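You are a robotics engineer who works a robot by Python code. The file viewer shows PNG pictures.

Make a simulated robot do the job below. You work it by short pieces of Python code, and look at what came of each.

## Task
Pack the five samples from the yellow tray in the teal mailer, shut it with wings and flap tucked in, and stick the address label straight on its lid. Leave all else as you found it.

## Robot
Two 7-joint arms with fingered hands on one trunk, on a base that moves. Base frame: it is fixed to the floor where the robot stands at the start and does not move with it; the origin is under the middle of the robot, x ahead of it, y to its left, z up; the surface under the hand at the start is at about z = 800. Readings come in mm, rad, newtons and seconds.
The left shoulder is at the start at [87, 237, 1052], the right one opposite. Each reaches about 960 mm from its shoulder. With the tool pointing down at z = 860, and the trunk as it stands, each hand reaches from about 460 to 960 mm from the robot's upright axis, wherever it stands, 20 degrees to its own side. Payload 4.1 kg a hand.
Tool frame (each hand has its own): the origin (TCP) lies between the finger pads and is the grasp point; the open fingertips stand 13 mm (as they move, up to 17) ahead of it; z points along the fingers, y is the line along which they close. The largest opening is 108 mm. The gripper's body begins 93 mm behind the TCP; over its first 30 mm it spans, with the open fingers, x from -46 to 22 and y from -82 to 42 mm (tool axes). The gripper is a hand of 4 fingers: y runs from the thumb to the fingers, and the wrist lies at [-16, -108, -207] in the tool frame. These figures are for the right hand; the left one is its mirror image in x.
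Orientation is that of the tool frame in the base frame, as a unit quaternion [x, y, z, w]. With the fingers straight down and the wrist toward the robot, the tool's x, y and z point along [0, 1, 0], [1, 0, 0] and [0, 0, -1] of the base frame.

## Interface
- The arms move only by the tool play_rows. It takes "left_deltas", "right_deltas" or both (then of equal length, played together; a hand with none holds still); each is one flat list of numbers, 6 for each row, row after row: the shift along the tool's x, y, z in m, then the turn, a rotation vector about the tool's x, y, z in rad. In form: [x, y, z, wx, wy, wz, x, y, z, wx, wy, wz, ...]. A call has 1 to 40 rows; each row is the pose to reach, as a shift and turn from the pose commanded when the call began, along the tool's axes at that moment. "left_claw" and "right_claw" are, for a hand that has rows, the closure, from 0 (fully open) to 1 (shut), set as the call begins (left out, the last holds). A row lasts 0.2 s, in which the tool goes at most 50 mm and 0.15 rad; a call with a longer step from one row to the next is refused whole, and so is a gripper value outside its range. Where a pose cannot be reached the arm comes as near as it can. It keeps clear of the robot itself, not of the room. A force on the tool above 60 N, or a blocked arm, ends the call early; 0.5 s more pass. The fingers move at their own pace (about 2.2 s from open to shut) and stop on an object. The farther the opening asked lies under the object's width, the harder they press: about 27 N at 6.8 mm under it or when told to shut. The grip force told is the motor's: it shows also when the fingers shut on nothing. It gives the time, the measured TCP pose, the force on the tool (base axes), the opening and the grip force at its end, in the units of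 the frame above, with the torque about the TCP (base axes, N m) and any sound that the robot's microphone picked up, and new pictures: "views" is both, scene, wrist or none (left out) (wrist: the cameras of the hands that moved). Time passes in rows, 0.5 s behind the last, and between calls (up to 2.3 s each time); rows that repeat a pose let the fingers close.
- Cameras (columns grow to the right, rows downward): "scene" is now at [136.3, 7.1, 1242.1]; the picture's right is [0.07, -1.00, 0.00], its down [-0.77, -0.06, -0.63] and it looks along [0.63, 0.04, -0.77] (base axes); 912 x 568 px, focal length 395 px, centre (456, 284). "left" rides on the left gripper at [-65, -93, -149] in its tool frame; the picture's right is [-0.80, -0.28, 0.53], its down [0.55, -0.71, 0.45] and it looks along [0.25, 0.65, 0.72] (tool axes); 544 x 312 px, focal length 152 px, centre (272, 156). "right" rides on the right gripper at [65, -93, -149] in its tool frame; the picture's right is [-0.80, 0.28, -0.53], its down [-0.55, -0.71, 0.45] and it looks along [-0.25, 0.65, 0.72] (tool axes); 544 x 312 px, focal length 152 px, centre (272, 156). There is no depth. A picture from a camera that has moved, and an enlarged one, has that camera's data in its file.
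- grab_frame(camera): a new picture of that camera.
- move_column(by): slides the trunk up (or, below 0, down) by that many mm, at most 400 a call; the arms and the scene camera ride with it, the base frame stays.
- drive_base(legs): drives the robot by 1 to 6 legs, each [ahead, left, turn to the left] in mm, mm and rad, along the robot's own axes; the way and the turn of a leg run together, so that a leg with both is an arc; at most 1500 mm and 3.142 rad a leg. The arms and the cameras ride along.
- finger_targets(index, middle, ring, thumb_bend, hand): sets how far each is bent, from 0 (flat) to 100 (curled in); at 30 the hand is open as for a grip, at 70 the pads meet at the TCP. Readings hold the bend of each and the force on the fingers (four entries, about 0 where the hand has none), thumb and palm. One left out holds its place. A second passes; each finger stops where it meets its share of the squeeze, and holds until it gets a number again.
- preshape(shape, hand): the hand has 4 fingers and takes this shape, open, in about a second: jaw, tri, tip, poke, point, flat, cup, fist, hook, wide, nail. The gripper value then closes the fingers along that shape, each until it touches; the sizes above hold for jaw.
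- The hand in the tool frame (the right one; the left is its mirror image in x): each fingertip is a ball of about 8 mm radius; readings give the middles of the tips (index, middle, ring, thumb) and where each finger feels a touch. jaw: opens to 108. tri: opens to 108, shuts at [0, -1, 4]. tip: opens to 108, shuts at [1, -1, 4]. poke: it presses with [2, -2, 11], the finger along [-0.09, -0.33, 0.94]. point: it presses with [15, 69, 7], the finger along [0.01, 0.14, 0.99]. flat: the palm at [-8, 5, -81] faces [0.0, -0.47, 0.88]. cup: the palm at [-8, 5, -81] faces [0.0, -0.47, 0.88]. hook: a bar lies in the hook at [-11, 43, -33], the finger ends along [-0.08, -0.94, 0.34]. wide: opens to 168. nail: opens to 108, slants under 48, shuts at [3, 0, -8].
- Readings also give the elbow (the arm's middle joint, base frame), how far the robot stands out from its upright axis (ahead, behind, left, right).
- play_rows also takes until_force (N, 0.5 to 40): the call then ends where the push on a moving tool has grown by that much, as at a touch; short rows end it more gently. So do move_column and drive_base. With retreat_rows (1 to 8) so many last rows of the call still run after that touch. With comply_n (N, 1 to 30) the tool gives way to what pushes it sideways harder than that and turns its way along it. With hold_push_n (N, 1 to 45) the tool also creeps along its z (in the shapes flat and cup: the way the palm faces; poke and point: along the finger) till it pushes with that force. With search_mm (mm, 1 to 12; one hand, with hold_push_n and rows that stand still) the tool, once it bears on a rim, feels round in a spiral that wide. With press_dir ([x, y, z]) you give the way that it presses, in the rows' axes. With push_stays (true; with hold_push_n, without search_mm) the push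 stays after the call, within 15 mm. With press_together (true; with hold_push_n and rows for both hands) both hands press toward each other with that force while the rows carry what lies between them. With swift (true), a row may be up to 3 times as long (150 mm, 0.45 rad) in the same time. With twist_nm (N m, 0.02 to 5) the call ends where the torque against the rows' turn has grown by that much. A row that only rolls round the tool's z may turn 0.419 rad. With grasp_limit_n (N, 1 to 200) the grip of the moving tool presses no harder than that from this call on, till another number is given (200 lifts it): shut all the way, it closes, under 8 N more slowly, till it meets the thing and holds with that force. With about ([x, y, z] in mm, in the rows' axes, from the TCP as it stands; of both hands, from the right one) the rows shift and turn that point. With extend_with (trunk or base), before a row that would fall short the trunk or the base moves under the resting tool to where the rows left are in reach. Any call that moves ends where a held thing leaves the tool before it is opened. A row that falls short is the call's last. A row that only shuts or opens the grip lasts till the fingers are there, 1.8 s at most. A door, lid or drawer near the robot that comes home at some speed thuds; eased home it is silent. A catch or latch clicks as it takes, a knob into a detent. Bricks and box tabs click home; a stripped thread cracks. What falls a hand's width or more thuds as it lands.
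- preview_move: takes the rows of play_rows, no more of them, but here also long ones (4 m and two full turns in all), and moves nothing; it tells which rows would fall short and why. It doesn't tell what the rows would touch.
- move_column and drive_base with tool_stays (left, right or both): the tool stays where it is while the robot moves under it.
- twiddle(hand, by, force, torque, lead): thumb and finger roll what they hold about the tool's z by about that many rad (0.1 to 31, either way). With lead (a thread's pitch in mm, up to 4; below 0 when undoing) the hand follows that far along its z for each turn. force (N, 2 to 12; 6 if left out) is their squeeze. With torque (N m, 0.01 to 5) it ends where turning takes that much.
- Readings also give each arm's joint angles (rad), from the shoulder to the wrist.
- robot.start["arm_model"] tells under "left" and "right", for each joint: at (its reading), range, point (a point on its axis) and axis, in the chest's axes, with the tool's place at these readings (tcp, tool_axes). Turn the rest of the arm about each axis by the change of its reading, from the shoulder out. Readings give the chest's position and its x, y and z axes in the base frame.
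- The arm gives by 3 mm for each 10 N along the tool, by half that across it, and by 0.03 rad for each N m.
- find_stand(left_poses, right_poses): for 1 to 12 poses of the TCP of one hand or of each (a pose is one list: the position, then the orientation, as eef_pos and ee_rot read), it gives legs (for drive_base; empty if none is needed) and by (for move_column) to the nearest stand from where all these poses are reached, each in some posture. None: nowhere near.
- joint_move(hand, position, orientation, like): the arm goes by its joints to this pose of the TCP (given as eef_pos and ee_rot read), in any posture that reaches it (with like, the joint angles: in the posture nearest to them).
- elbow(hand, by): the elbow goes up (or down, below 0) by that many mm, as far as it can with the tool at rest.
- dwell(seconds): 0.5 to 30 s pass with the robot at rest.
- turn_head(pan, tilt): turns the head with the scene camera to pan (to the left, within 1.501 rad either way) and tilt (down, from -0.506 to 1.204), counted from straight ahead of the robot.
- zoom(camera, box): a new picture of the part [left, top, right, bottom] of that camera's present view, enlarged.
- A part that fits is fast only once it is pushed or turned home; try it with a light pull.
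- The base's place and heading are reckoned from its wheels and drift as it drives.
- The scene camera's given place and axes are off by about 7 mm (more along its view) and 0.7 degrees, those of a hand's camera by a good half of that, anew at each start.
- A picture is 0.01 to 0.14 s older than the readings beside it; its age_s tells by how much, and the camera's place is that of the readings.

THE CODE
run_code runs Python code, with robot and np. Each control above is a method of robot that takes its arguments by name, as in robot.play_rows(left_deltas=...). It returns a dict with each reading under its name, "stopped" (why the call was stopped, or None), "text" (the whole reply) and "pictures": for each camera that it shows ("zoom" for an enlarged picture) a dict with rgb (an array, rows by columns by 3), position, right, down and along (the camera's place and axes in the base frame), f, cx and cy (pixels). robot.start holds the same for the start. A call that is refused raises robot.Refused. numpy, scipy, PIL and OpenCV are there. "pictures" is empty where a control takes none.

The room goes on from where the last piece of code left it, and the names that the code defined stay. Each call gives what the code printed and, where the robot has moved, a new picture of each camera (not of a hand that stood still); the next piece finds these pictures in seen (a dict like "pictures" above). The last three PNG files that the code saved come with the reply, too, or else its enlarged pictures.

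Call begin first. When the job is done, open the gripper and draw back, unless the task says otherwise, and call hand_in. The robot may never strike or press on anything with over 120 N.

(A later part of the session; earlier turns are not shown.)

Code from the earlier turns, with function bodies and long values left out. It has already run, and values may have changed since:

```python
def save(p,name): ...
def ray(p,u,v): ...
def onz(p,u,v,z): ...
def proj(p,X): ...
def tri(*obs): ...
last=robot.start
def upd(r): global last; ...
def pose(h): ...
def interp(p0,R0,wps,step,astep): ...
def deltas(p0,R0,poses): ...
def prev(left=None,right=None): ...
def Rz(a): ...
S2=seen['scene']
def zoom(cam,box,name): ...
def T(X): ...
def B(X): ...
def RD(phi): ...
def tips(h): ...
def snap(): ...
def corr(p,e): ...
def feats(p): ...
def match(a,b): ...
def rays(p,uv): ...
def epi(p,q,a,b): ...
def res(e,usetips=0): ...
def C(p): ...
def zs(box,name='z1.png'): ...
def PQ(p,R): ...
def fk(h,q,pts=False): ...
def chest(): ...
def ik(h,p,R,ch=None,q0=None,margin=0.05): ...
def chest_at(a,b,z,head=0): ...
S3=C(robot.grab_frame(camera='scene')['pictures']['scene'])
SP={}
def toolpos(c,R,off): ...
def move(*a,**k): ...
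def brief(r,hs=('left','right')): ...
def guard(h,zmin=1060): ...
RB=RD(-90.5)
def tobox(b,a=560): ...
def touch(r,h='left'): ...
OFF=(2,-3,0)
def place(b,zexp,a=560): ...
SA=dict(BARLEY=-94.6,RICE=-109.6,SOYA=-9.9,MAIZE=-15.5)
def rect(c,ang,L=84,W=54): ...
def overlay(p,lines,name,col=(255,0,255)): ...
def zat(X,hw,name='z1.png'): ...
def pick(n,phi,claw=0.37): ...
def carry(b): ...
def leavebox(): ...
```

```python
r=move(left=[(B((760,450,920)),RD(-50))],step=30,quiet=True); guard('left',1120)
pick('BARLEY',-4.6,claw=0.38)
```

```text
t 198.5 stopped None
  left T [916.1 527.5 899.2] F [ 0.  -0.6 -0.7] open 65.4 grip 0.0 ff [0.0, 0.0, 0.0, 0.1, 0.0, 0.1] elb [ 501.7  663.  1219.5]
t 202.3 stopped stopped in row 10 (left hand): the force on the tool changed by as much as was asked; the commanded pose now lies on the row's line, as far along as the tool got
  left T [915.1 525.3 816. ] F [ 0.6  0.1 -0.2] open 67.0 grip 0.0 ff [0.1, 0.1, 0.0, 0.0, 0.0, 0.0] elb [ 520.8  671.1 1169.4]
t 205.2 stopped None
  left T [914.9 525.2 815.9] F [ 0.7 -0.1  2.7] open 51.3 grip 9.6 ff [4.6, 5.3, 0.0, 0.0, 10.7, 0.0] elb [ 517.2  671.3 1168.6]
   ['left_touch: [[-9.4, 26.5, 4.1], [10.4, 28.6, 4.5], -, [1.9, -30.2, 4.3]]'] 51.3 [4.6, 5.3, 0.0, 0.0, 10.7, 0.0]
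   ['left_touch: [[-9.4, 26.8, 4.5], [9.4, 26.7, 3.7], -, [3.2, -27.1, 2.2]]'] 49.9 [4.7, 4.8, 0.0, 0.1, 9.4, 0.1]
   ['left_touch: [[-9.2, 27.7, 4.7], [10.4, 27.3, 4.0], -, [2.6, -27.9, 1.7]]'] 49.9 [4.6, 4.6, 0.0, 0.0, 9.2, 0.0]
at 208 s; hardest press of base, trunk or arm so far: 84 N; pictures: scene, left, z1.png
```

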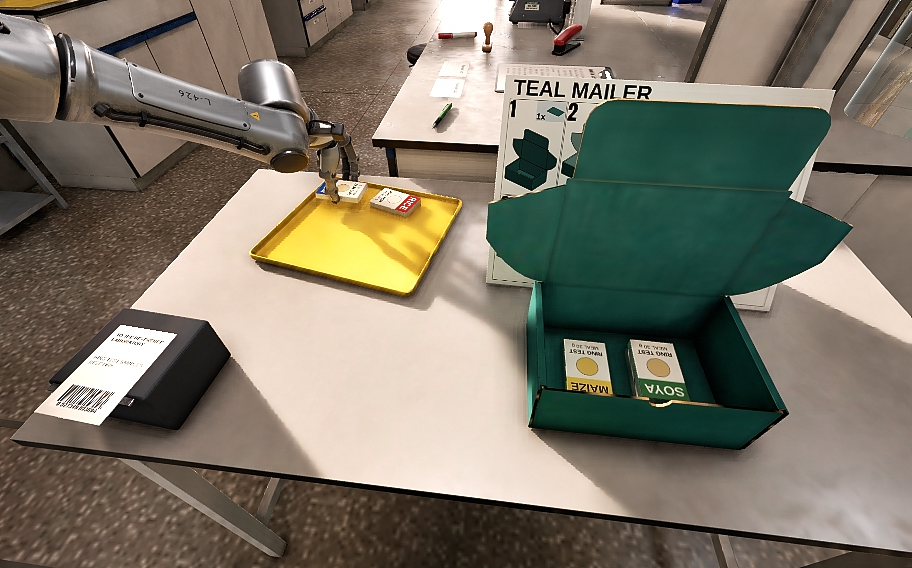

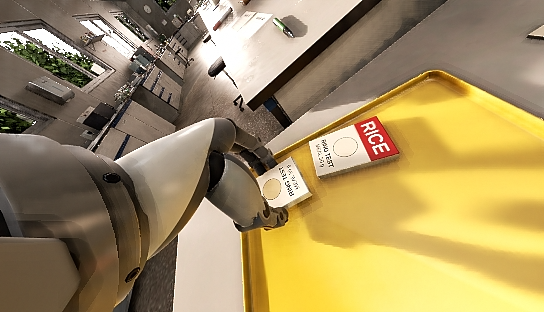

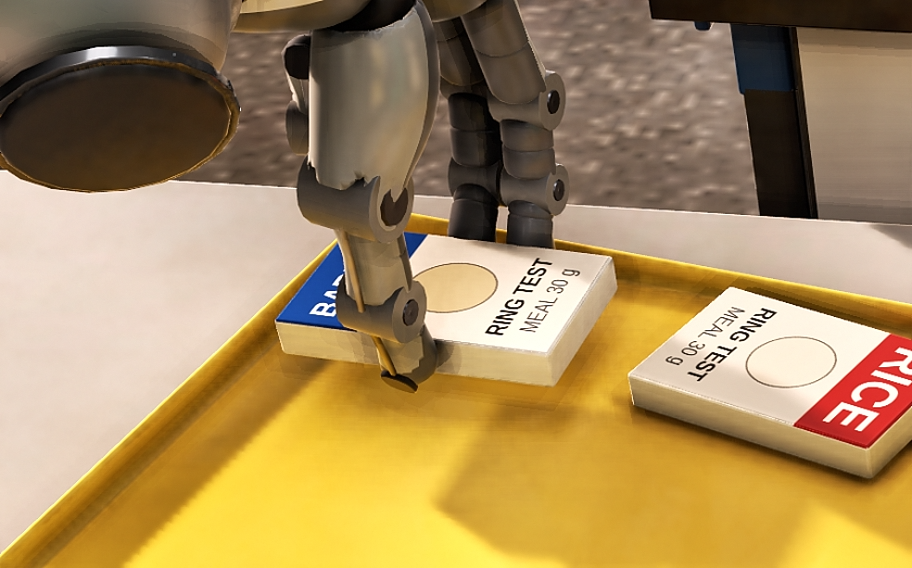

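```python
carry(102); place(102,829)
leavebox()
prev(left=[(B((760,430,920)),RD(-100)),(B((911,424,900)),RD(-109.6)),(B((911,424,816)),RD(-109.6))])
z=zat((915,420,816),50)
overlay(z,[rect(SP['RICE'],SA['RICE'])],'z1.png')
```

```text
['left_touch: [[-9.4, 26.7, 3.9], [9.4, 26.4, 4.1], -, [3.1, -27.7, 3.7]]'] 49.9 [4.4, 4.6, 0.0, 0.0, 9.1, 0.0]
t 219.3 stopped None
  left T [559.6  97.8 897.9] F [ 0.3 -0.2 -0.3] open 49.8 grip 9.8 ff [4.5, 4.8, 0.0, 0.0, 9.4, 0.0] elb [ 539.1  514.5 1263.5]
   ['left_touch: [[-10.1, 26.8, 3.6], [8.8, 25.9, 3.2], -, [2.9, -28.0, 3.2]]'] 49.8 [4.5, 4.8, 0.0, 0.0, 9.4, 0.0]
t 221.6 stopped None
  left T [558.9 100.9 853.9] F [ 0.4 -0.5 -0.8] open 49.2 grip 9.8 ff [4.8, 4.2, 0.0, 0.0, 9.1, 0.0] elb [ 558.9  516.  1215.9]
t 224.4 stopped stopped in row 11 (left hand): the force on the tool changed by as much as was asked; the commanded pose now lies on the row's line, as far along as the tool got
  left T [557.1  96.4 828.1] F [-0.5 -0.8  0.5] open 50.0 grip 10.2 ff [4.2, 4.5, 0.0, 0.0, 8.8, 0.1] elb [ 575.3  516.4 1183.8]
   ['left_touch: [[-10.6, 27.1, 4.5], [8.8, 26.7, 3.4], -, [3.4, -27.8, 2.7]]'] 50.0 [4.2, 4.5, 0.0, 0.0, 8.8, 0.1]
t 226.4 stopped None
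  left T [557.   96.5 828. ] F [ 0.2 -0.   0.9] open 63.1 grip 0.1 ff [0.0, 0.1, 0.0, 0.1, 0.0, 0.1] elb [ 575.3  516.4 1183.8]
   [] 63.1 [0.0, 0.1, 0.0, 0.1, 0.0, 0.1]
t 229.4 stopped None
  left T [557.   97.6 924.1] F [0.5 0.4 0.2] open 63.2 grip 0.0 ff [0.0, 0.0, 0.0, 0.0, 0.1, 0.1] elb [ 531.   519.8 1278.7]
left hand would fall short: row 2, 3 (row 2: the arm is stretched; short by 25.0 mm and 0.035 rad; no clear posture reaches the last pose from here; it does with the base 100.0 mm ahead and 0.0 to the left; it does with the tool turned by [0.052, -0.524, 0.0] rad about the base axes; with extend_with the robot looks for a place from which the rows are in reach)
left fingertips at the last pose, as now bent (base frame): [[968.0, 62.0, 811.0], [983.0, 49.0, 811.0], [1026.0, 74.0, 875.0], [1029.0, 114.0, 812.0]]
at 232 s; hardest press of base, trunk or arm so far: 84 N; pictures: scene, left, z1.png
```

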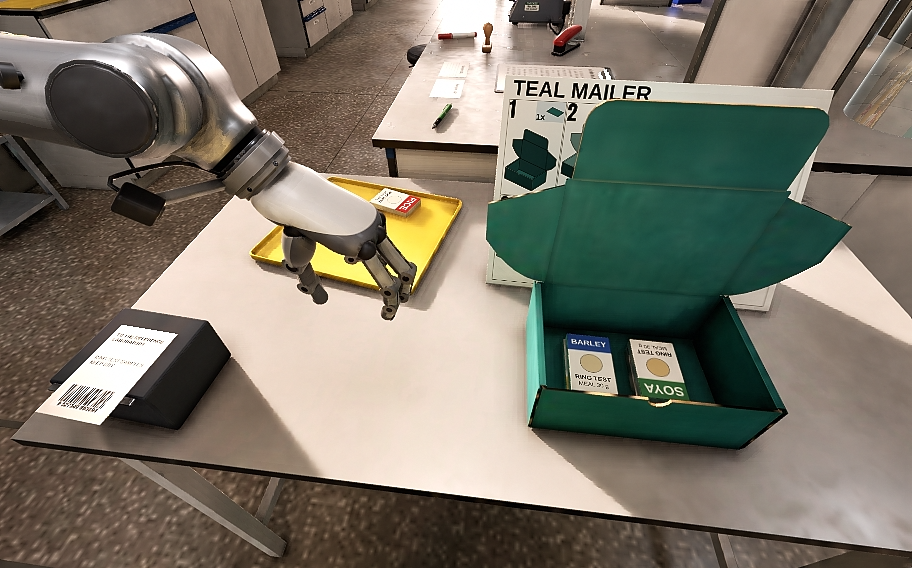

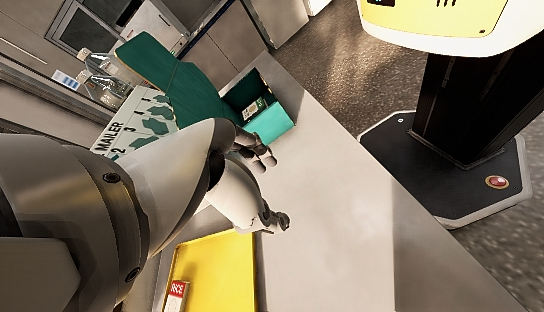

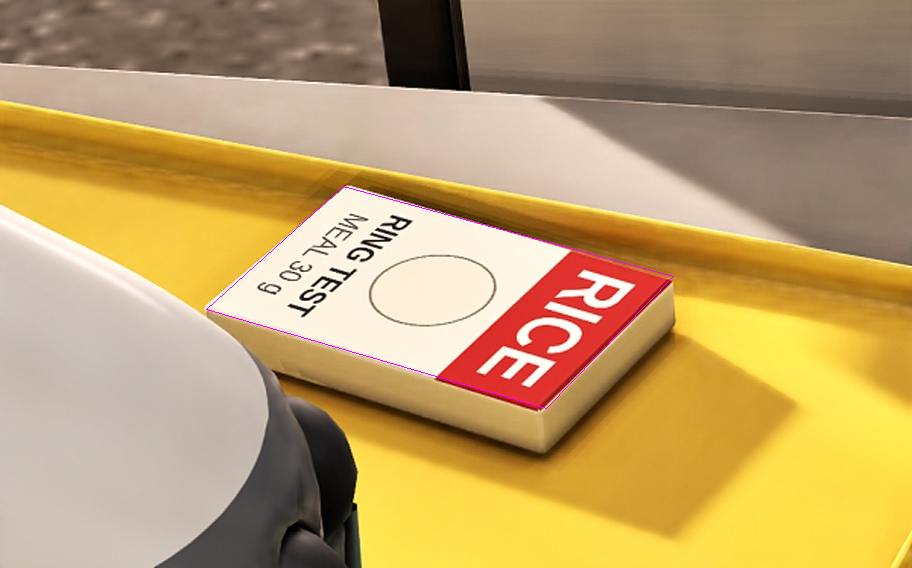

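```python
r=move(left=[(B((620,480,940)),RD(-100))],step=30,quiet=True,left_claw=0.08)
r=upd(robot.drive_base(legs=[[60,0,0]],until_force=10)); brief(r); print(T(chest()[0]))
prev(left=[(B((760,430,920)),RD(-100)),(B((911,424,900)),RD(-109.6)),(B((911,424,816)),RD(-109.6))])
z=zat((915,420,816),50)
overlay(z,[rect(SP['RICE'],SA['RICE'])],'z1.png'); print(last['left_opening'],last['left_fingertips'])
```

```text
t 235.1 stopped None
  left T [681.2 479.9 940. ] F [0.5 0.3 0.3] open 99.8 grip 0.0 ff [0.0, 0.0, 0.0, 0.1, 0.0, 0.0] elb [ 438.6  782.2 1203.8]
  right T [ 550.9 -147.9 1153.5] F [ 1.1 -0.9  0.6] open 107.8 grip 0.0 ff [0.0, 0.1, 0.0, 0.0, 0.1, 0.0] elb [ 288.4 -357.  1207.9]
[ 185.4  231.1 1042.6]
every row is in reach
left fingertips at the last pose, as now bent (base frame): [[955.0, 49.0, 811.0], [971.0, 36.0, 811.0], [1025.0, 74.0, 875.0], [1041.0, 125.0, 812.0]]
99.8 [[-9.4, 56.6, 3.9], [10.3, 56.9, 4.3], [26.7, -6.8, -60.3], [6.5, -57.6, 2.4]]
at 235 s; hardest press of base, trunk or arm so far: 84 N; pictures: scene, right, left, z1.png
```

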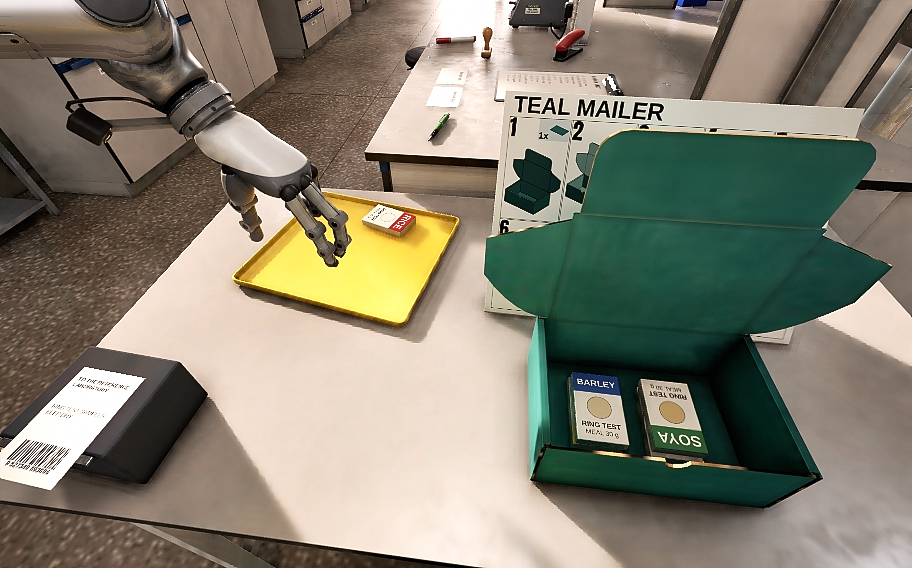

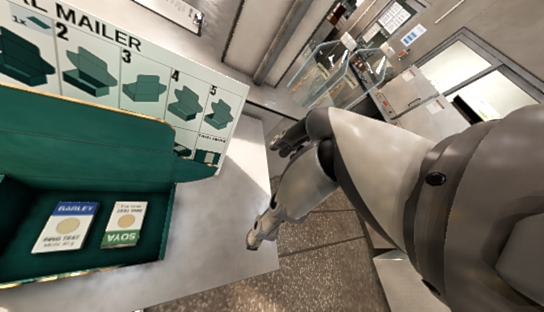

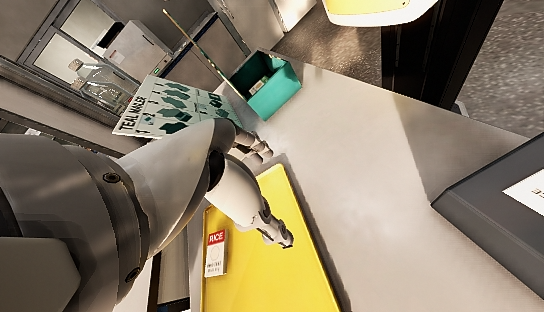

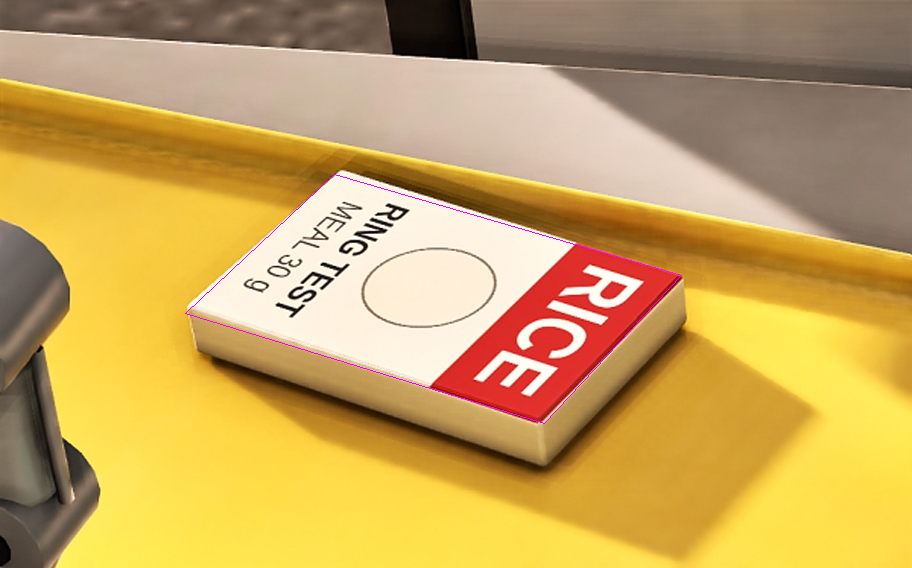

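```python
SP['RICE']=SP['RICE']+[0.5,0,0]
pick('RICE',-109.6,claw=0.08)
prev(left=[(B((640,430,848)),RB),(B((545,330,848)),RB),(B((545,300,920)),RB),(B((555,59,920)),RB),(B((558,59,840)),RB)])
```

```text
t 237.4 stopped None
  left T [907.9 420.6 899.3] F [ 0.5 -0.   0.2] open 99.8 grip 0.0 ff [0.0, 0.0, 0.0, 0.1, 0.0, 0.0] elb [ 625.3  597.9 1136. ]
t 241.2 stopped stopped in row 9 (left hand): the force on the tool changed by as much as was asked; the commanded pose now lies on the row's line, as far along as the tool got
  left T [909.8 421.6 817.4] F [-0.2  1.2  1.5] open 100.4 grip 0.0 ff [0.0, 1.5, 0.0, 0.0, 0.1, 0.0] elb [ 627.6  602.  1089.9]
t 244.5 stopped None
  left T [909.7 422.9 816.8] F [0.3 0.2 2. ] open 80.9 grip 9.9 ff [3.9, 7.5, 0.1, 0.0, 8.9, 0.1] elb [ 627.9  599.3 1090.5]
   ['left_touch: [[-9.6, 40.5, 4.5], [9.5, 44.2, 6.9], -, [5.2, -43.1, 3.5]]'] 80.9 [3.9, 7.5, 0.1, 0.0, 8.9, 0.1]
   ['left_touch: [[-9.9, 41.4, 4.0], [8.3, 40.7, 4.2], -, [5.2, -44.2, 3.2]]'] 81.4 [3.8, 5.2, 0.0, 0.0, 9.0, 0.1]
   ['left_touch: [[-8.3, 41.2, 4.3], [9.4, 41.8, 2.8], -, [4.7, -44.2, 3.3]]'] 80.5 [3.7, 5.0, 0.0, 0.1, 8.7, 0.0]
left hand would fall short: row 2, 3 (row 2: joint 4, 5 at its end (1 is at the shoulder); short by 19.0 mm and 0.0 rad; another posture of the arm reaches the last pose; with extend_with the robot looks for a place from which the rows are in reach)
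left fingertips at the last pose, as now bent (base frame): [[517.0, -173.0, 834.0], [534.0, -181.0, 834.0], [569.0, -139.0, 909.0], [566.0, -89.0, 835.0]]
at 247 s; hardest press of base, trunk or arm so far: 84 N; pictures: scene, left, z1.png
```

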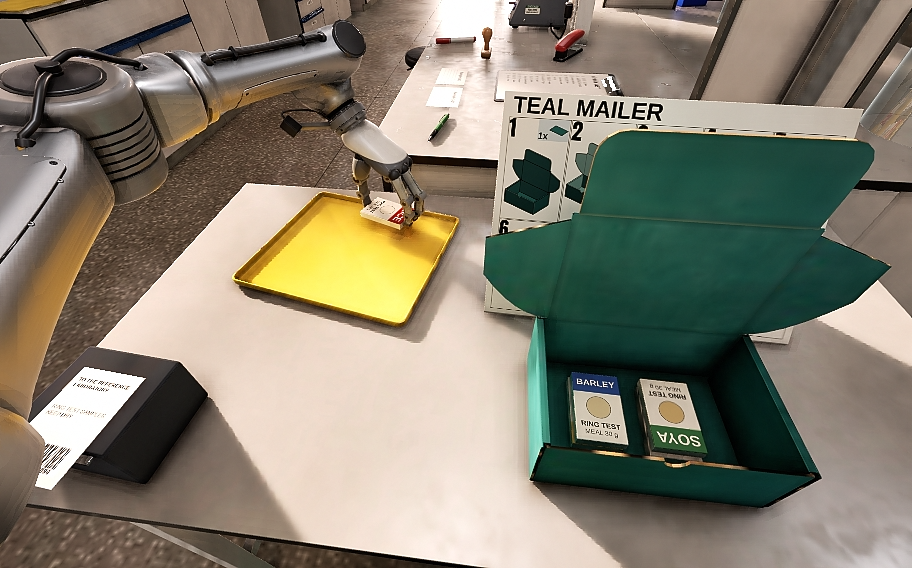

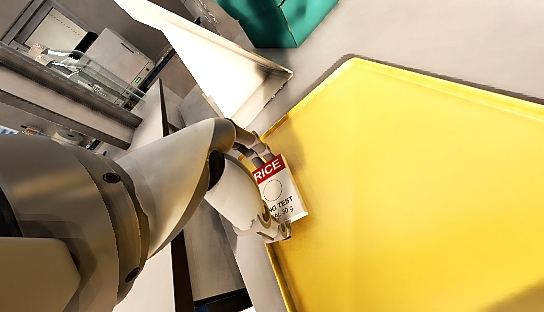

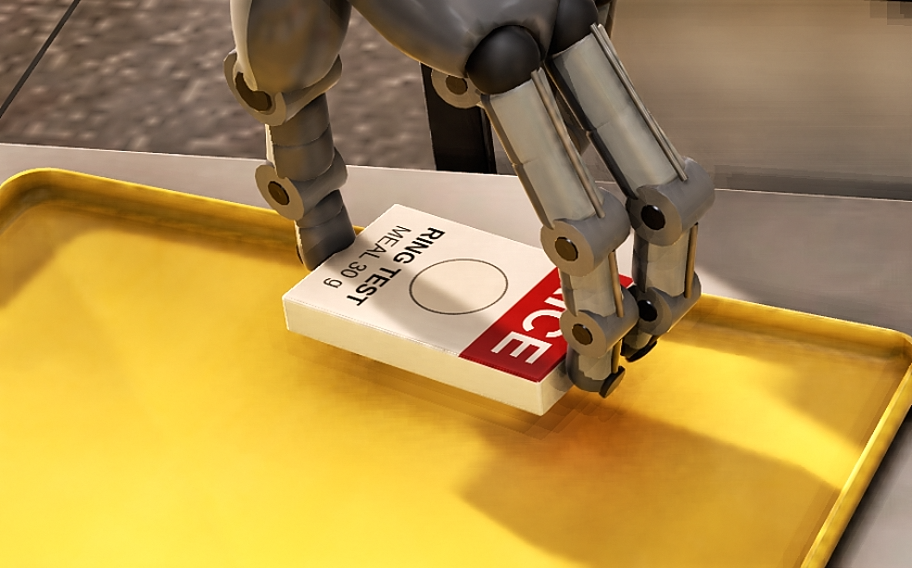

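```python
p0,R=pose('left')
r=move(left=[(np.array([p0[0],p0[1],848]),R),(B((790,440,848)),RB)],step=15,astep=0.07); touch(r); guard('left',1100)
r=upd(robot.drive_base(legs=[[-70,0,0]])); brief(r,['left']); touch(r)
OFF=(3,-2,0)
carry(58)
z=zat((560,60,850),150)
```

```text
t 249.8 stopped None
  left T [788.  441.6 847.6] F [0.  0.5 0. ] open 82.1 grip 10.3 ff [3.7, 5.3, 0.0, 0.0, 9.0, 0.0] elb [ 531.7  729.7 1162.9]
   ['left_touch: [[-8.6, 40.9, 4.1], [9.5, 41.8, 3.8], -, [4.9, -44.5, 2.9]]'] 82.1 [3.7, 5.3, 0.0, 0.0, 9.0, 0.0]
t 251.5 stopped None
  left T [717.8 440.8 846.8] F [0.2 0.5 0. ] open 82.0 grip 10.6 ff [3.7, 5.2, 0.0, 0.0, 8.9, 0.0] elb [ 461.   727.4 1160.4]
   ['left_touch: [[-9.1, 41.1, 4.5], [9.3, 42.4, 3.6], -, [5.5, -43.8, 3.2]]'] 82.0 [3.7, 5.2, 0.0, 0.0, 8.9, 0.0]
   ['left_touch: [[-9.6, 41.1, 3.6], [8.7, 42.0, 4.0], -, [5.5, -43.3, 3.0]]'] 82.6 [3.8, 5.1, 0.0, 0.1, 8.9, 0.0]
t 259.5 stopped None
  left T [557.4  54.6 901.1] F [-0.7  0.5 -1. ] open 82.3 grip 9.8 ff [3.8, 5.4, 0.0, 0.1, 8.9, 0.0] elb [ 529.4  466.1 1269.8]
   ['left_touch: [[-9.0, 42.0, 5.0], [9.0, 41.0, 3.6], -, [4.1, -44.1, 2.5]]'] 82.3 [3.8, 5.4, 0.0, 0.1, 8.9, 0.0]
at 259 s; hardest press of base, trunk or arm so far: 84 N; pictures: scene, right, left, z1.png
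```

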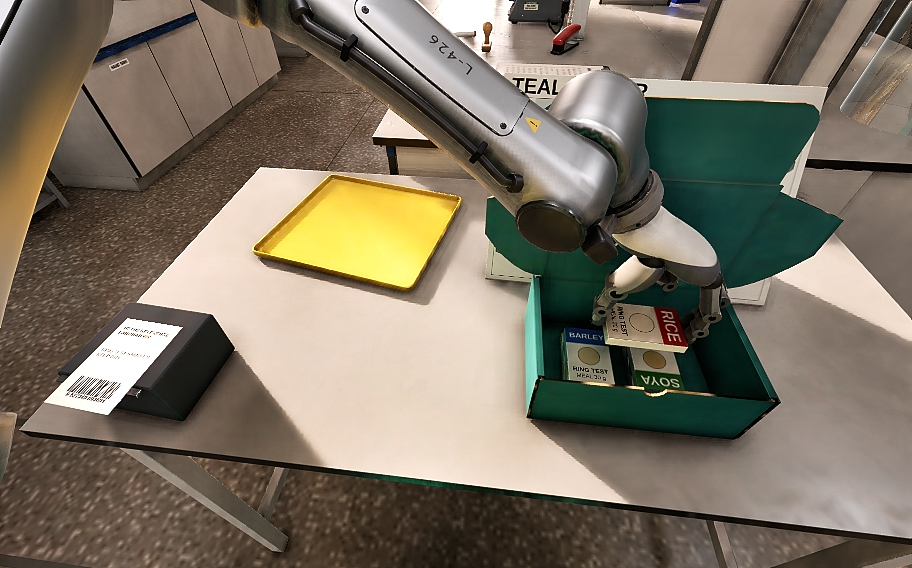

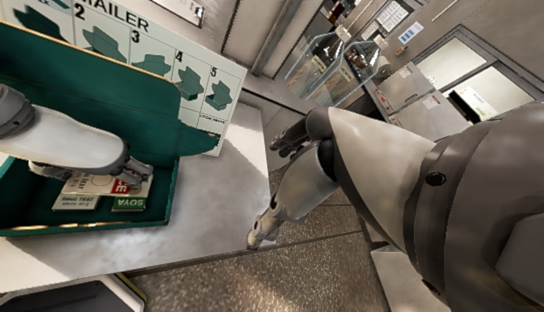

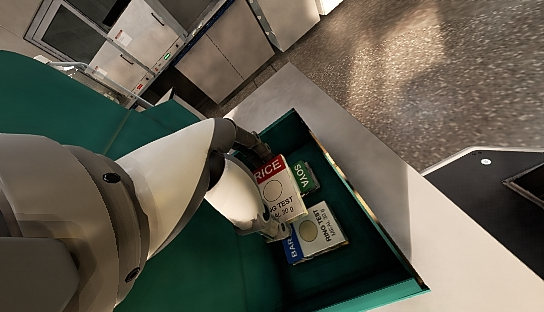

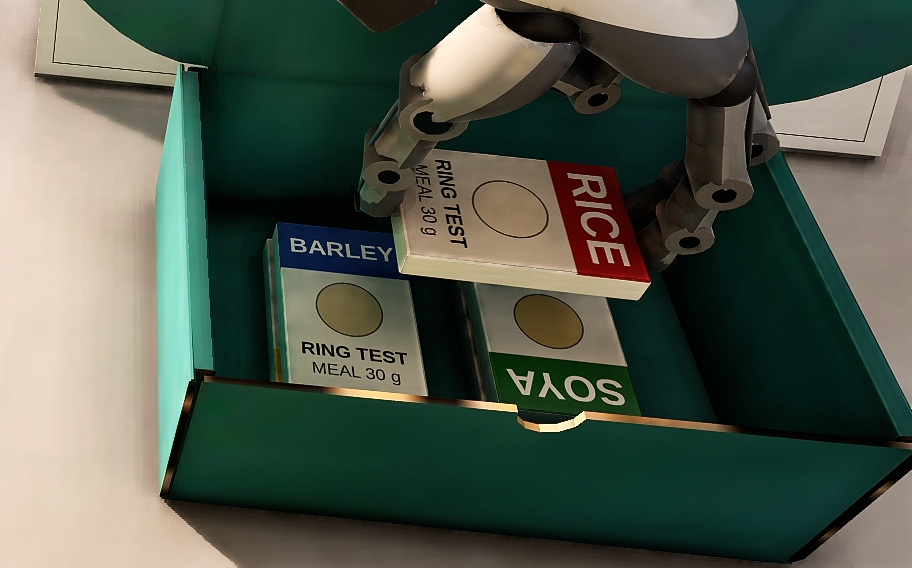

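```python
r=move(left=[(toolpos((561,59,865),RB,OFF),RB)],step=10,until_force=4)
assert not r['stopped']
r=move(left=[(toolpos((561,59,836),RB,OFF),RB)],step=3,until_force=2.5); touch(r)
assert abs(pose('left')[0][2]-843)<6
p0,R=pose('left')
r=move(left=[(p0+[0,0,1.5],R)],hold=4,left_claw=0.14); touch(r)
r=move(left=[(p0+[0,0,25],R)],step=6,quiet=True)
r=move(left=[(np.array([p0[0],p0[1],925]),R)],step=20)
leavebox()
r=move(left=[(B((540,450,1000)),RD(-60))],step=35); guard('left',1120)
z=zat((560,60,850),150)
```

```text
t 261.4 stopped None
  left T [557.6  57.3 866.7] F [-0.  -0.5  0.5] open 81.6 grip 9.9 ff [3.8, 5.2, 0.1, 0.1, 9.1, 0.0] elb [ 543.6  467.6 1242.4]
t 264.3 stopped stopped in row 11 (left hand): the force on the tool changed by as much as was asked; the commanded pose now lies on the row's line, as far along as the tool got
  left T [557.5  56.7 841. ] F [ 1.5 -0.6  0.1] open 81.3 grip 9.6 ff [3.9, 5.4, 0.1, 0.0, 8.6, 0.0] elb [ 555.9  465.2 1215.9]
   ['left_touch: [[-9.4, 41.3, 4.4], [10.1, 42.1, 4.0], -, [5.2, -44.1, 3.4]]'] 81.3 [3.9, 5.4, 0.1, 0.0, 8.6, 0.0]
t 265.8 stopped None
  left T [558.   56.7 841.5] F [0.4 0.1 0.4] open 93.2 grip 0.2 ff [0.1, 0.0, 0.0, 0.0, 0.1, 0.1] elb [ 556.8  466.  1215.7]
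   [] 93.2 [0.1, 0.0, 0.0, 0.0, 0.1, 0.1]
t 268.4 stopped None
  left T [555.4  57.2 924.8] F [ 0.4 -0.4  0.1] open 93.2 grip 0.0 ff [0.0, 0.0, 0.1, 0.0, 0.1, 0.1] elb [ 522.   476.  1278.2]
t 272.6 stopped None
  left T [538.8 452.5 997.6] F [-0.4  0.3 -1.1] open 93.2 grip 0.0 ff [0.0, 0.0, 0.0, 0.0, 0.0, 0.0] elb [ 254.7  787.3 1265.7]
at 273 s; hardest press of base, trunk or arm so far: 84 N; pictures: scene, left, z1.png
```

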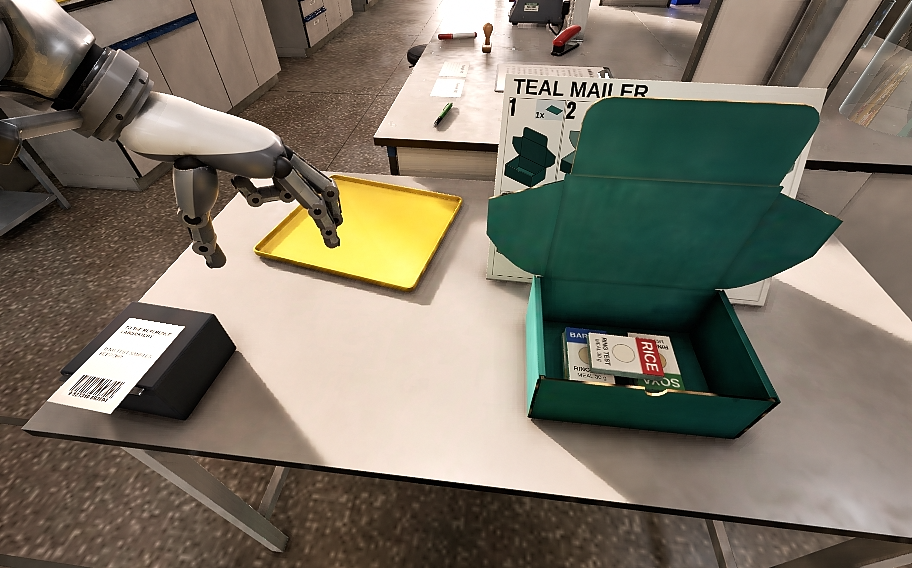

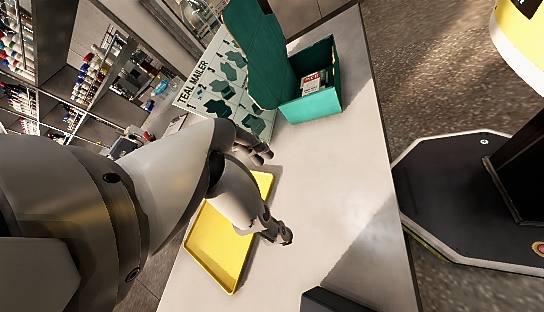

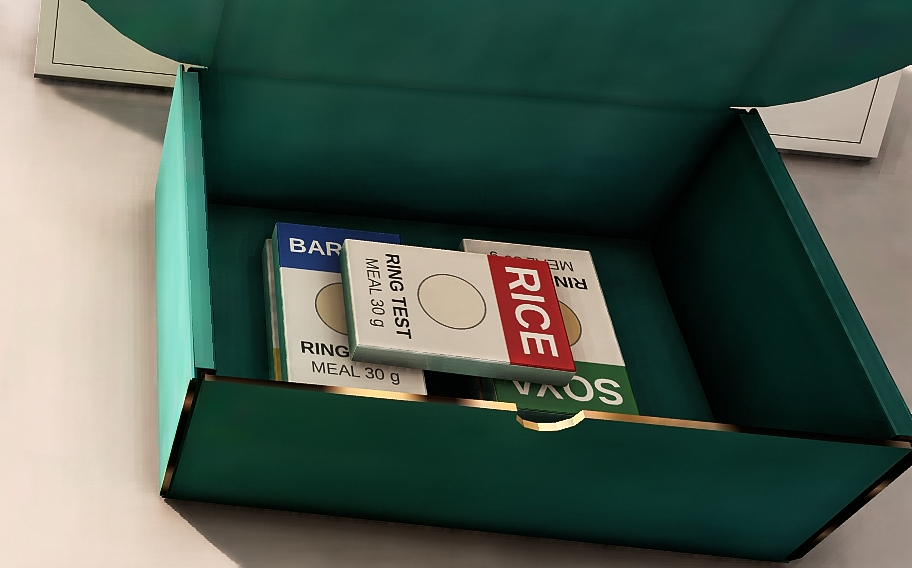

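```python
r=move(left=[(B((540,560,1100)),RD(-30))],step=35); guard('left',1120)
c=T(chest()[0]); print(c,last['robot x, y, heading'])
r=upd(robot.drive_base(legs=[[-85,-173,0]])); brief(r); print(T(chest()[0]),r['robot x, y, heading'])
upd(robot.turn_head(pan=0,tilt=0.7)); upd(robot.dwell(seconds=0.5))
ZB4=zat((600,60,950),230)
```

```text
t 274.1 stopped None
  left T [ 537.9  560.9 1102.4] F [-0.  -0.5  0.7] open 93.2 grip 0.0 ff [0.1, 0.0, 0.1, 0.1, 0.0, 0.0] elb [ 197.6  829.5 1185.8]
[ 112.   231.8 1044.3] [182.1, 178.0, -0.346]
t 276.3 stopped None
  left T [ 455.1  381.8 1101.5] F [ 1.5  0.3 -0.6] open 93.2 grip 0.1 ff [0.0, 0.0, 0.1, 0.0, 0.0, 0.0] elb [ 114.5  648.  1190.4]
  right T [ 391.8 -326.  1153.7] F [-0.1 -0.4  0.2] open 107.8 grip 0.0 ff [0.0, 0.1, 0.0, 0.0, 0.0, 0.0] elb [ 128.3 -537.2 1207.3]
[  27.8   54.6 1044.3] [42.3, 41.4, -0.347]
at 278 s; hardest press of base, trunk or arm so far: 84 N; pictures: scene, right, left, z1.png
```

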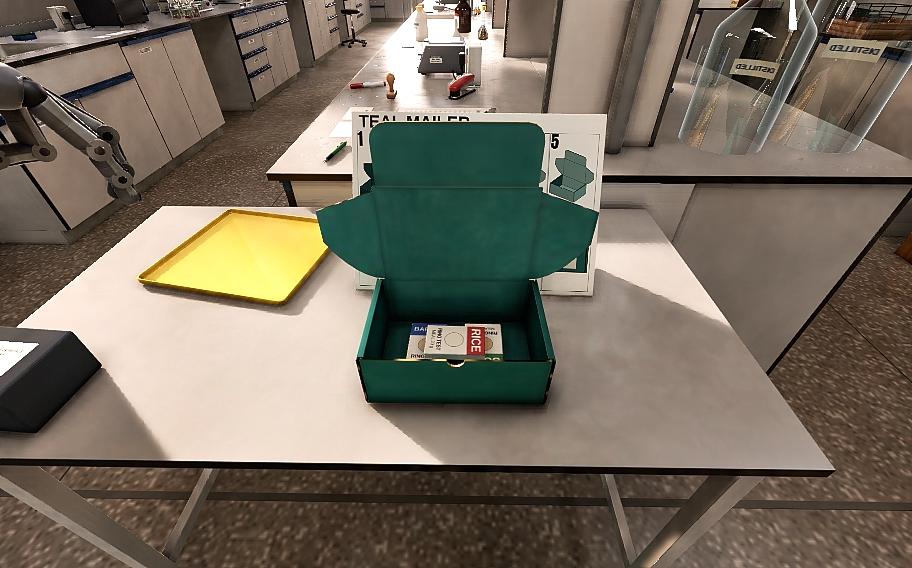

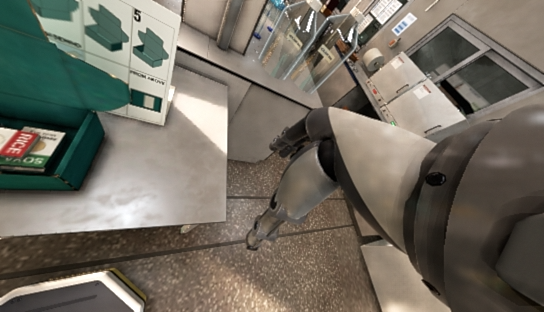

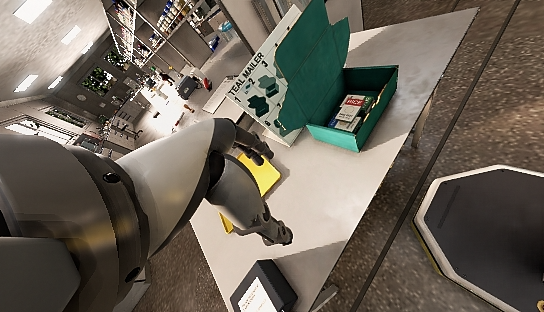

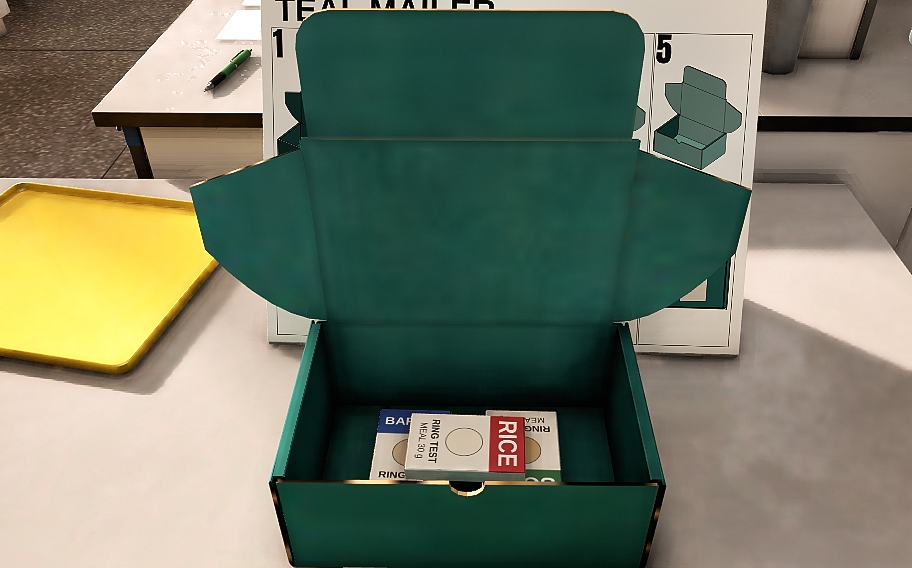

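```python
ZL=zs([300,170,480,300],'z1.png'); ZR=zs([470,170,620,300],'z2.png'); ZF=zs([340,270,570,415],'z3.png')
def ona(p,u,v,a):
    o,d=ray(p,u,v); o,d=T(o),T(d); return o+d*(a-o[0])/d[0]
for n,uv in dict(lidTL=(302,139),lidTR=(639,140),wLtop=(301,149),wLtip=(190,187),wLlow=(205,250),wLbot=(311,319),wRtop=(639,152),wRtip=(751,190),wRlow=(737,251),wRbot=(625,321),crL=(329,322),crLt=(312,140),crR=(612,323),crRt=(630,141),flapTL=(330,10),flapTR=(615,11),flapBL=(307,137),flapBR=(633,138)).items(): print(n,ona(ZB4,*uv,635))
print('card',T(onz(ZB4,268,341,800)),T(onz(ZB4,739,354,800)))
S4=C(seen['scene'])
print(T(tri((S4,352,112),(C(S2),439,80),(S3,505,78))[0]),T(tri((S4,607,114),(C(S2),695,82),(S3,833,90))[0]))
```

```text
lidTL [ 635.   158.  1039.1]
lidTR [ 635.   -56.6 1038.3]
wLtop [ 635.   159.6 1032.2]
wLtip [ 635.   237.1 1004.8]
wLlow [635.  237.8 954.9]
wLbot [635.  171.  892.6]
wRtop [ 635.   -57.7 1030. ]
wRtip [ 635.  -136.2 1002.3]
wRlow [ 635.  -137.5  953.7]
wRbot [635.  -66.5 890.4]
crL [635.  157.8 889.6]
crLt [ 635.   151.8 1038.4]
crR [635.  -56.9 888.5]
crRt [ 635.   -50.9 1037.6]
flapTL [ 635.   131.3 1118.6]
flapTR [ 635.   -31.8 1118. ]
flapBL [ 635.   154.7 1040.5]
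flapBR [ 635.   -52.6 1039.7]
card [718.8 235.  800. ] [ 700.4 -190.2  800. ]
[ 884.8  231.6 1056.7] [ 863.1 -199.2 1060.7]
at 278 s; hardest press of base, trunk or arm so far: 84 N; pictures: z1.png, z2.png, z3.png
```

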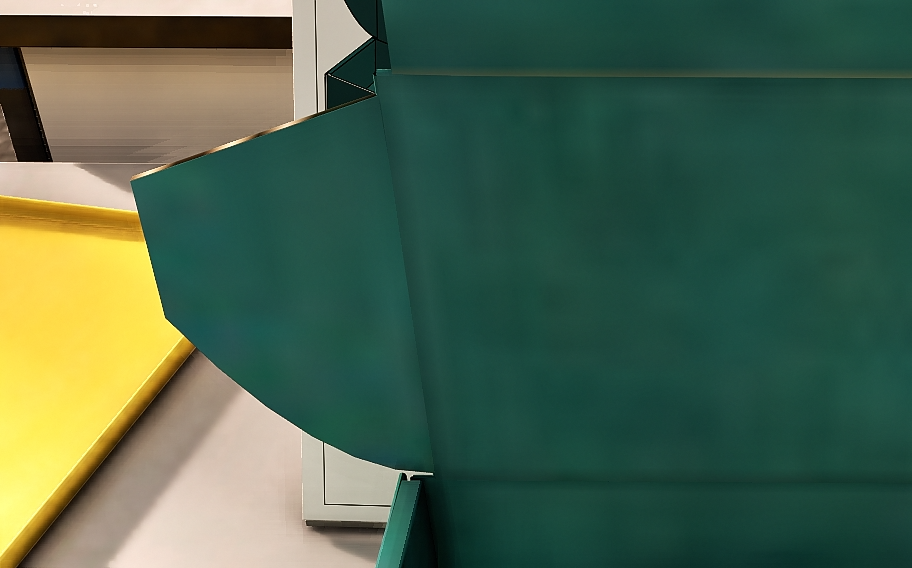

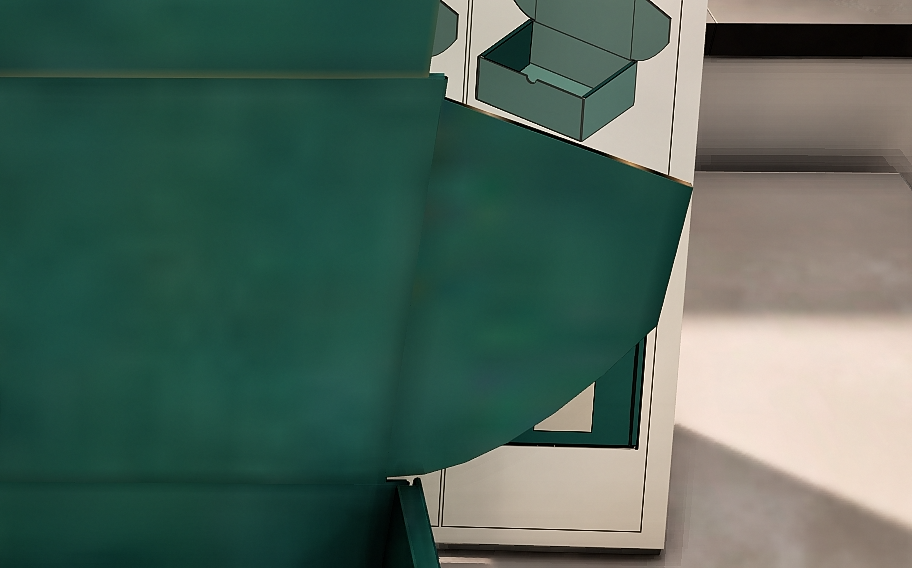

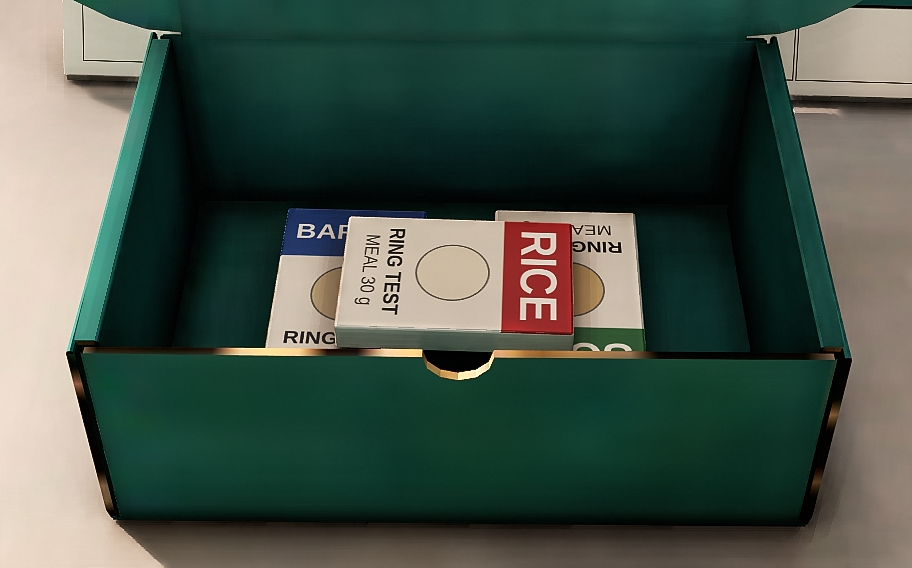

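```python
for n,uv,z in [('bFL',(113,519),800),('bFR',(808,526),800),('tFL',(67,352),886),('tFR',(851,358),886),('inFL',(99,341),886),('inFR',(822,346),886),('notchL',(423,350),888),('notchR',(494,351),888),('tBL',(154,38),886),('tBR',(777,42),886),('inBL',(170,39),886),('inBR',(758,42),886)]:
    print(n,T(onz(ZF,*uv,z)))
for h in ('left','right'):
    r=upd(robot.preshape(shape='point',hand=h)); print(h,'point',r[h+'_fingertips'],r[h+'_bend'])
    r=upd(robot.finger_targets(index=0,hand=h)); print(h,'index0',r[h+'_fingertips'],r[h+'_bend'])
    r=upd(robot.dwell(seconds=1)); print(h,'index0',r[h+'_fingertips'],r[h+'_bend'])
```

```text
bFL [481.4 171.9 800. ]
bFR [478.4 -66.6 800. ]
tFL [483.4 174.2 886. ]
tFR [480.8 -68.  886. ]
inFL [487.8 165.1 886. ]
inFR [485.6 -59.9 886. ]
notchL [482.5  64.  888. ]
notchR [482.   42.1 888. ]
tBL [638.2 170.8 886. ]
tBR [635.5 -69.7 886. ]
inBL [637.6 164.5 886. ]
inBR [635.5 -62.4 886. ]
left point [[-14.8, 69.6, -1.2], [11.2, -8.1, -55.1], [26.9, -10.9, -61.9], [-10.9, 36.2, -29.1]] [27.0, 96.0, 96.0, 96.0]
left index0 [[-11.0, 88.5, -10.9], [10.9, -6.6, -60.2], [27.1, -11.1, -67.4], [-11.3, 34.4, -29.5]] [13.0, 99.0, 100.0, 99.0]
left index0 [[-12.3, 101.1, -23.1], [10.9, -6.6, -60.2], [27.1, -11.1, -67.4], [-11.3, 34.4, -29.5]] [3.0, 99.0, 100.0, 99.0]
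right point [[15.4, 67.4, 0.9], [-10.5, -9.2, -55.3], [-28.0, -9.3, -63.6], [10.7, 36.6, -29.0]] [25.0, 96.0, 97.0, 94.0]
right index0 [[10.2, 79.1, -4.4], [-10.8, -6.7, -60.0], [-27.2, -10.3, -67.6], [11.8, 35.6, -28.4]] [18.0, 99.0, 100.0, 99.0]
right index0 [[11.3, 90.6, -11.6], [-10.8, -6.7, -60.0], [-27.2, -10.3, -67.6], [11.8, 35.6, -28.4]] [10.0, 99.0, 100.0, 99.0]
at 286 s; hardest press of base, trunk or arm so far: 84 N; pictures: scene, right, left
```

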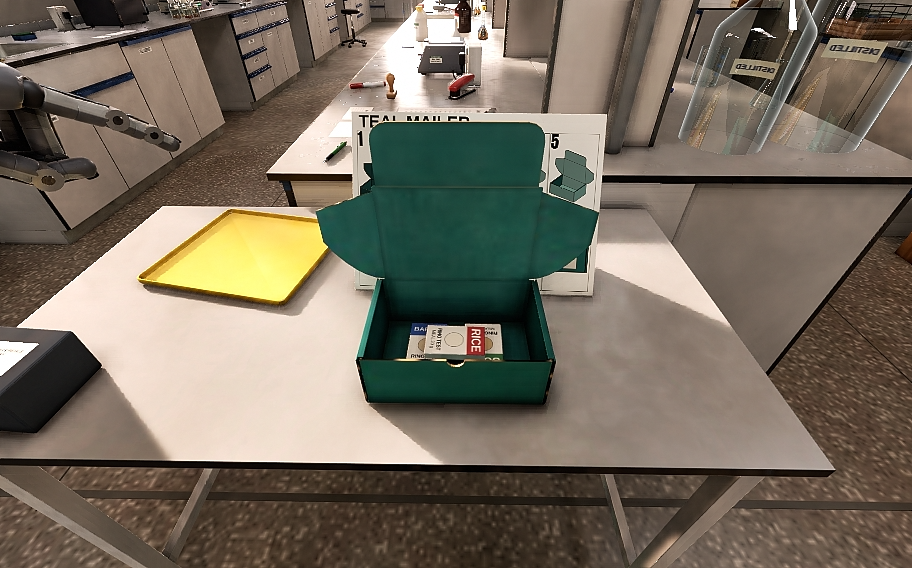

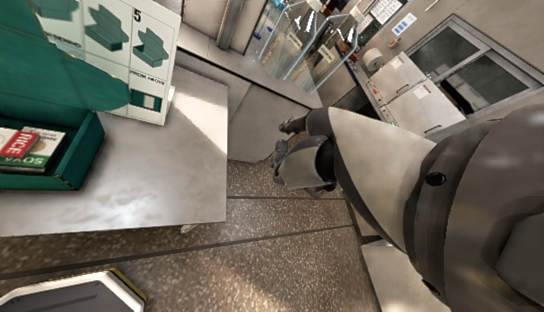

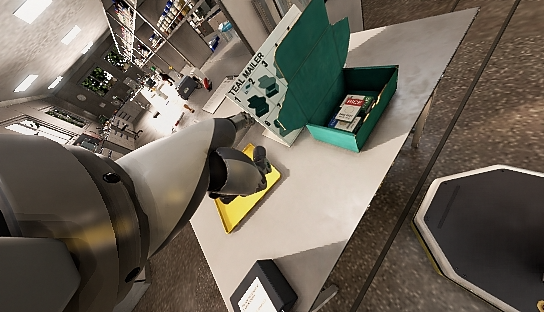

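```python
r=upd(robot.dwell(seconds=2))
for h in ('left','right'): print(h,r[h+'_fingertips'],r[h+'_bend'])
BO=np.array([636.3,50.8,0]); BY=-0.7
def KT(X): return Rz(np.radians(BY)).apply(np.array(X,float))+BO     # box->table
def K(X): return B(KT(X))                                            # box->base
def Kinv(X): return Rz(np.radians(-BY)).apply(T(X)-BO)
def RK(phi): return RD(phi+BY)
def tip(h,i=0): return Kinv(tips(h)[i])
def tp(h,X,R,i=0): return (K(X)-R.apply(last[h+'_fingertips'][i]),R)
def wingpt(s,phi,rad,z,off=9.5):
    f=np.radians(phi)
    return np.array([-rad*np.sin(f)+off*np.cos(f), s*(107+rad*np.cos(f)+off*np.sin(f)), z])
RL=RK(-90)
w=[tp('left',(-100,300,1000),RL),tp('left',(30,230,980),RL),tp('left',(30,170,980),RL),tp('left',wingpt(1,90,62,980),RL),tp('left',wingpt(1,150,62,980),RL)]
prev(left=w)
for p,R in w:
    q,e=ik('left',p,R); c,A=chest(); print(q,e,Kinv(A@fk('left',q,True)[2][3]+c))
```

```text
left [[-12.9, 103.3, -26.6], [10.9, -6.6, -60.2], [27.1, -11.1, -67.4], [-11.3, 34.4, -29.5]] [0.0, 99.0, 100.0, 99.0]
right [[13.2, 105.5, -27.6], [-10.8, -6.7, -60.0], [-27.2, -10.3, -67.6], [11.8, 35.6, -28.4]] [0.0, 99.0, 100.0, 99.0]
every row is in reach
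left fingertips at the last pose, as now bent (base frame): [[598.0, -102.0, 980.0], [660.0, -7.0, 1013.0], [676.0, -9.0, 1020.0], [624.0, -38.0, 982.0]]
[ 2.   1.6 -1.9  1.7  2.6 -1.3 -1.3] 0.004902565426233076 [-406.   560.3 1221.5]
[ 1.7  1.2 -1.6  1.3  2.5 -1.3 -1.2] 0.005792780726015924 [-276.9  497.9 1185. ]
[ 1.7  1.2 -1.5  1.4  2.5 -1.2 -1.1] 0.005320515124552104 [-265.3  484.9 1189.1]
[ 1.8  1.3 -1.7  1.9  2.5 -1.  -0.9] 0.0042871732052745925 [-314.5  512.1 1220.3]
[ 1.8  1.2 -1.6  1.8  2.4 -1.  -0.8] 0.004200413216481664 [-274.   480.2 1215.1]
at 288 s; hardest press of base, trunk or arm so far: 84 N; pictures: scene, right
```

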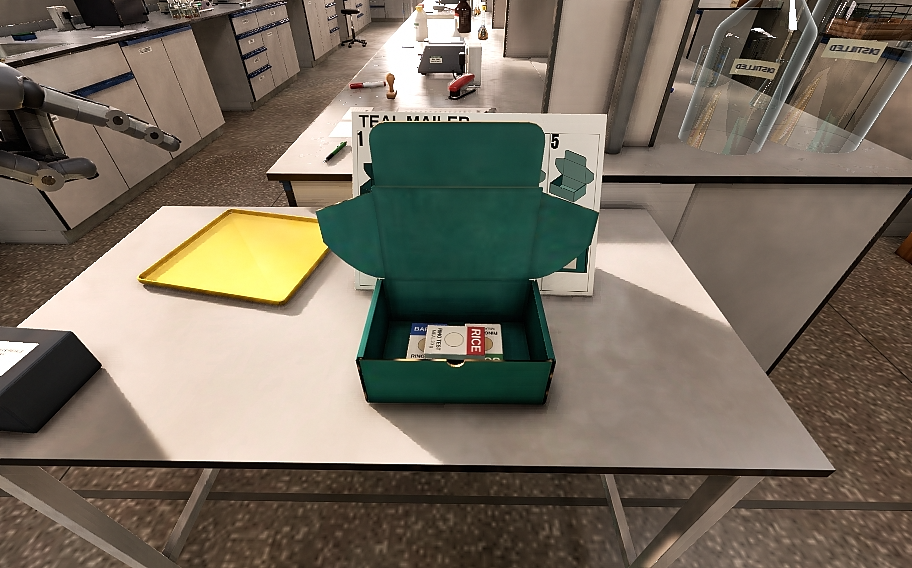

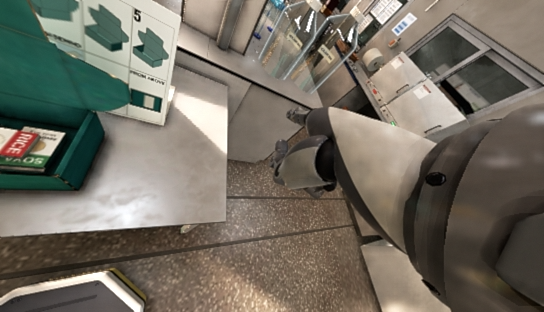

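```python
r=move(left=[tp('left',(-100,280,1010),RL)],step=30); guard('left',1120)
r=move(left=[tp('left',(28,240,970),RL),tp('left',(25,170,968),RL)],step=25); guard('left',1100); print(tip('left'))
r=move(left=[tp('left',wingpt(1,f,62,968),RL) for f in (0,10,20,30,40)],step=5,until_force=5); print(tip('left'))
z=zat(KT((-40,0,960)),200)
```

```text
t 290.2 stopped None
  left T [552.  434.4 983.1] F [ 0.  -0.1  0.6] open 55.1 grip 0.0 ff [0.1, 0.0, 0.0, 0.0, 0.0, 0.0] elb [ 236.8  610.3 1239.9]
t 292.4 stopped None
  left T [678.2 325.  942.5] F [0.  0.2 0.6] open 55.1 grip 0.0 ff [0.1, 0.1, 0.1, 0.0, 0.0, 0.0] elb [ 370.1  539.2 1202.7]
[ 25.9 171.2 968.5]
t 296.1 stopped None
  left T [620.  314.7 941.6] F [ 0.7  0.4 -0.8] open 56.9 grip 0.3 ff [0.4, 0.0, 0.1, 0.0, 0.0, 0.0] elb [ 331.5  567.6 1216.8]
[-34.7 157.1 972.3]
at 296 s; hardest press of base, trunk or arm so far: 84 N; pictures: scene, left, z1.png
```

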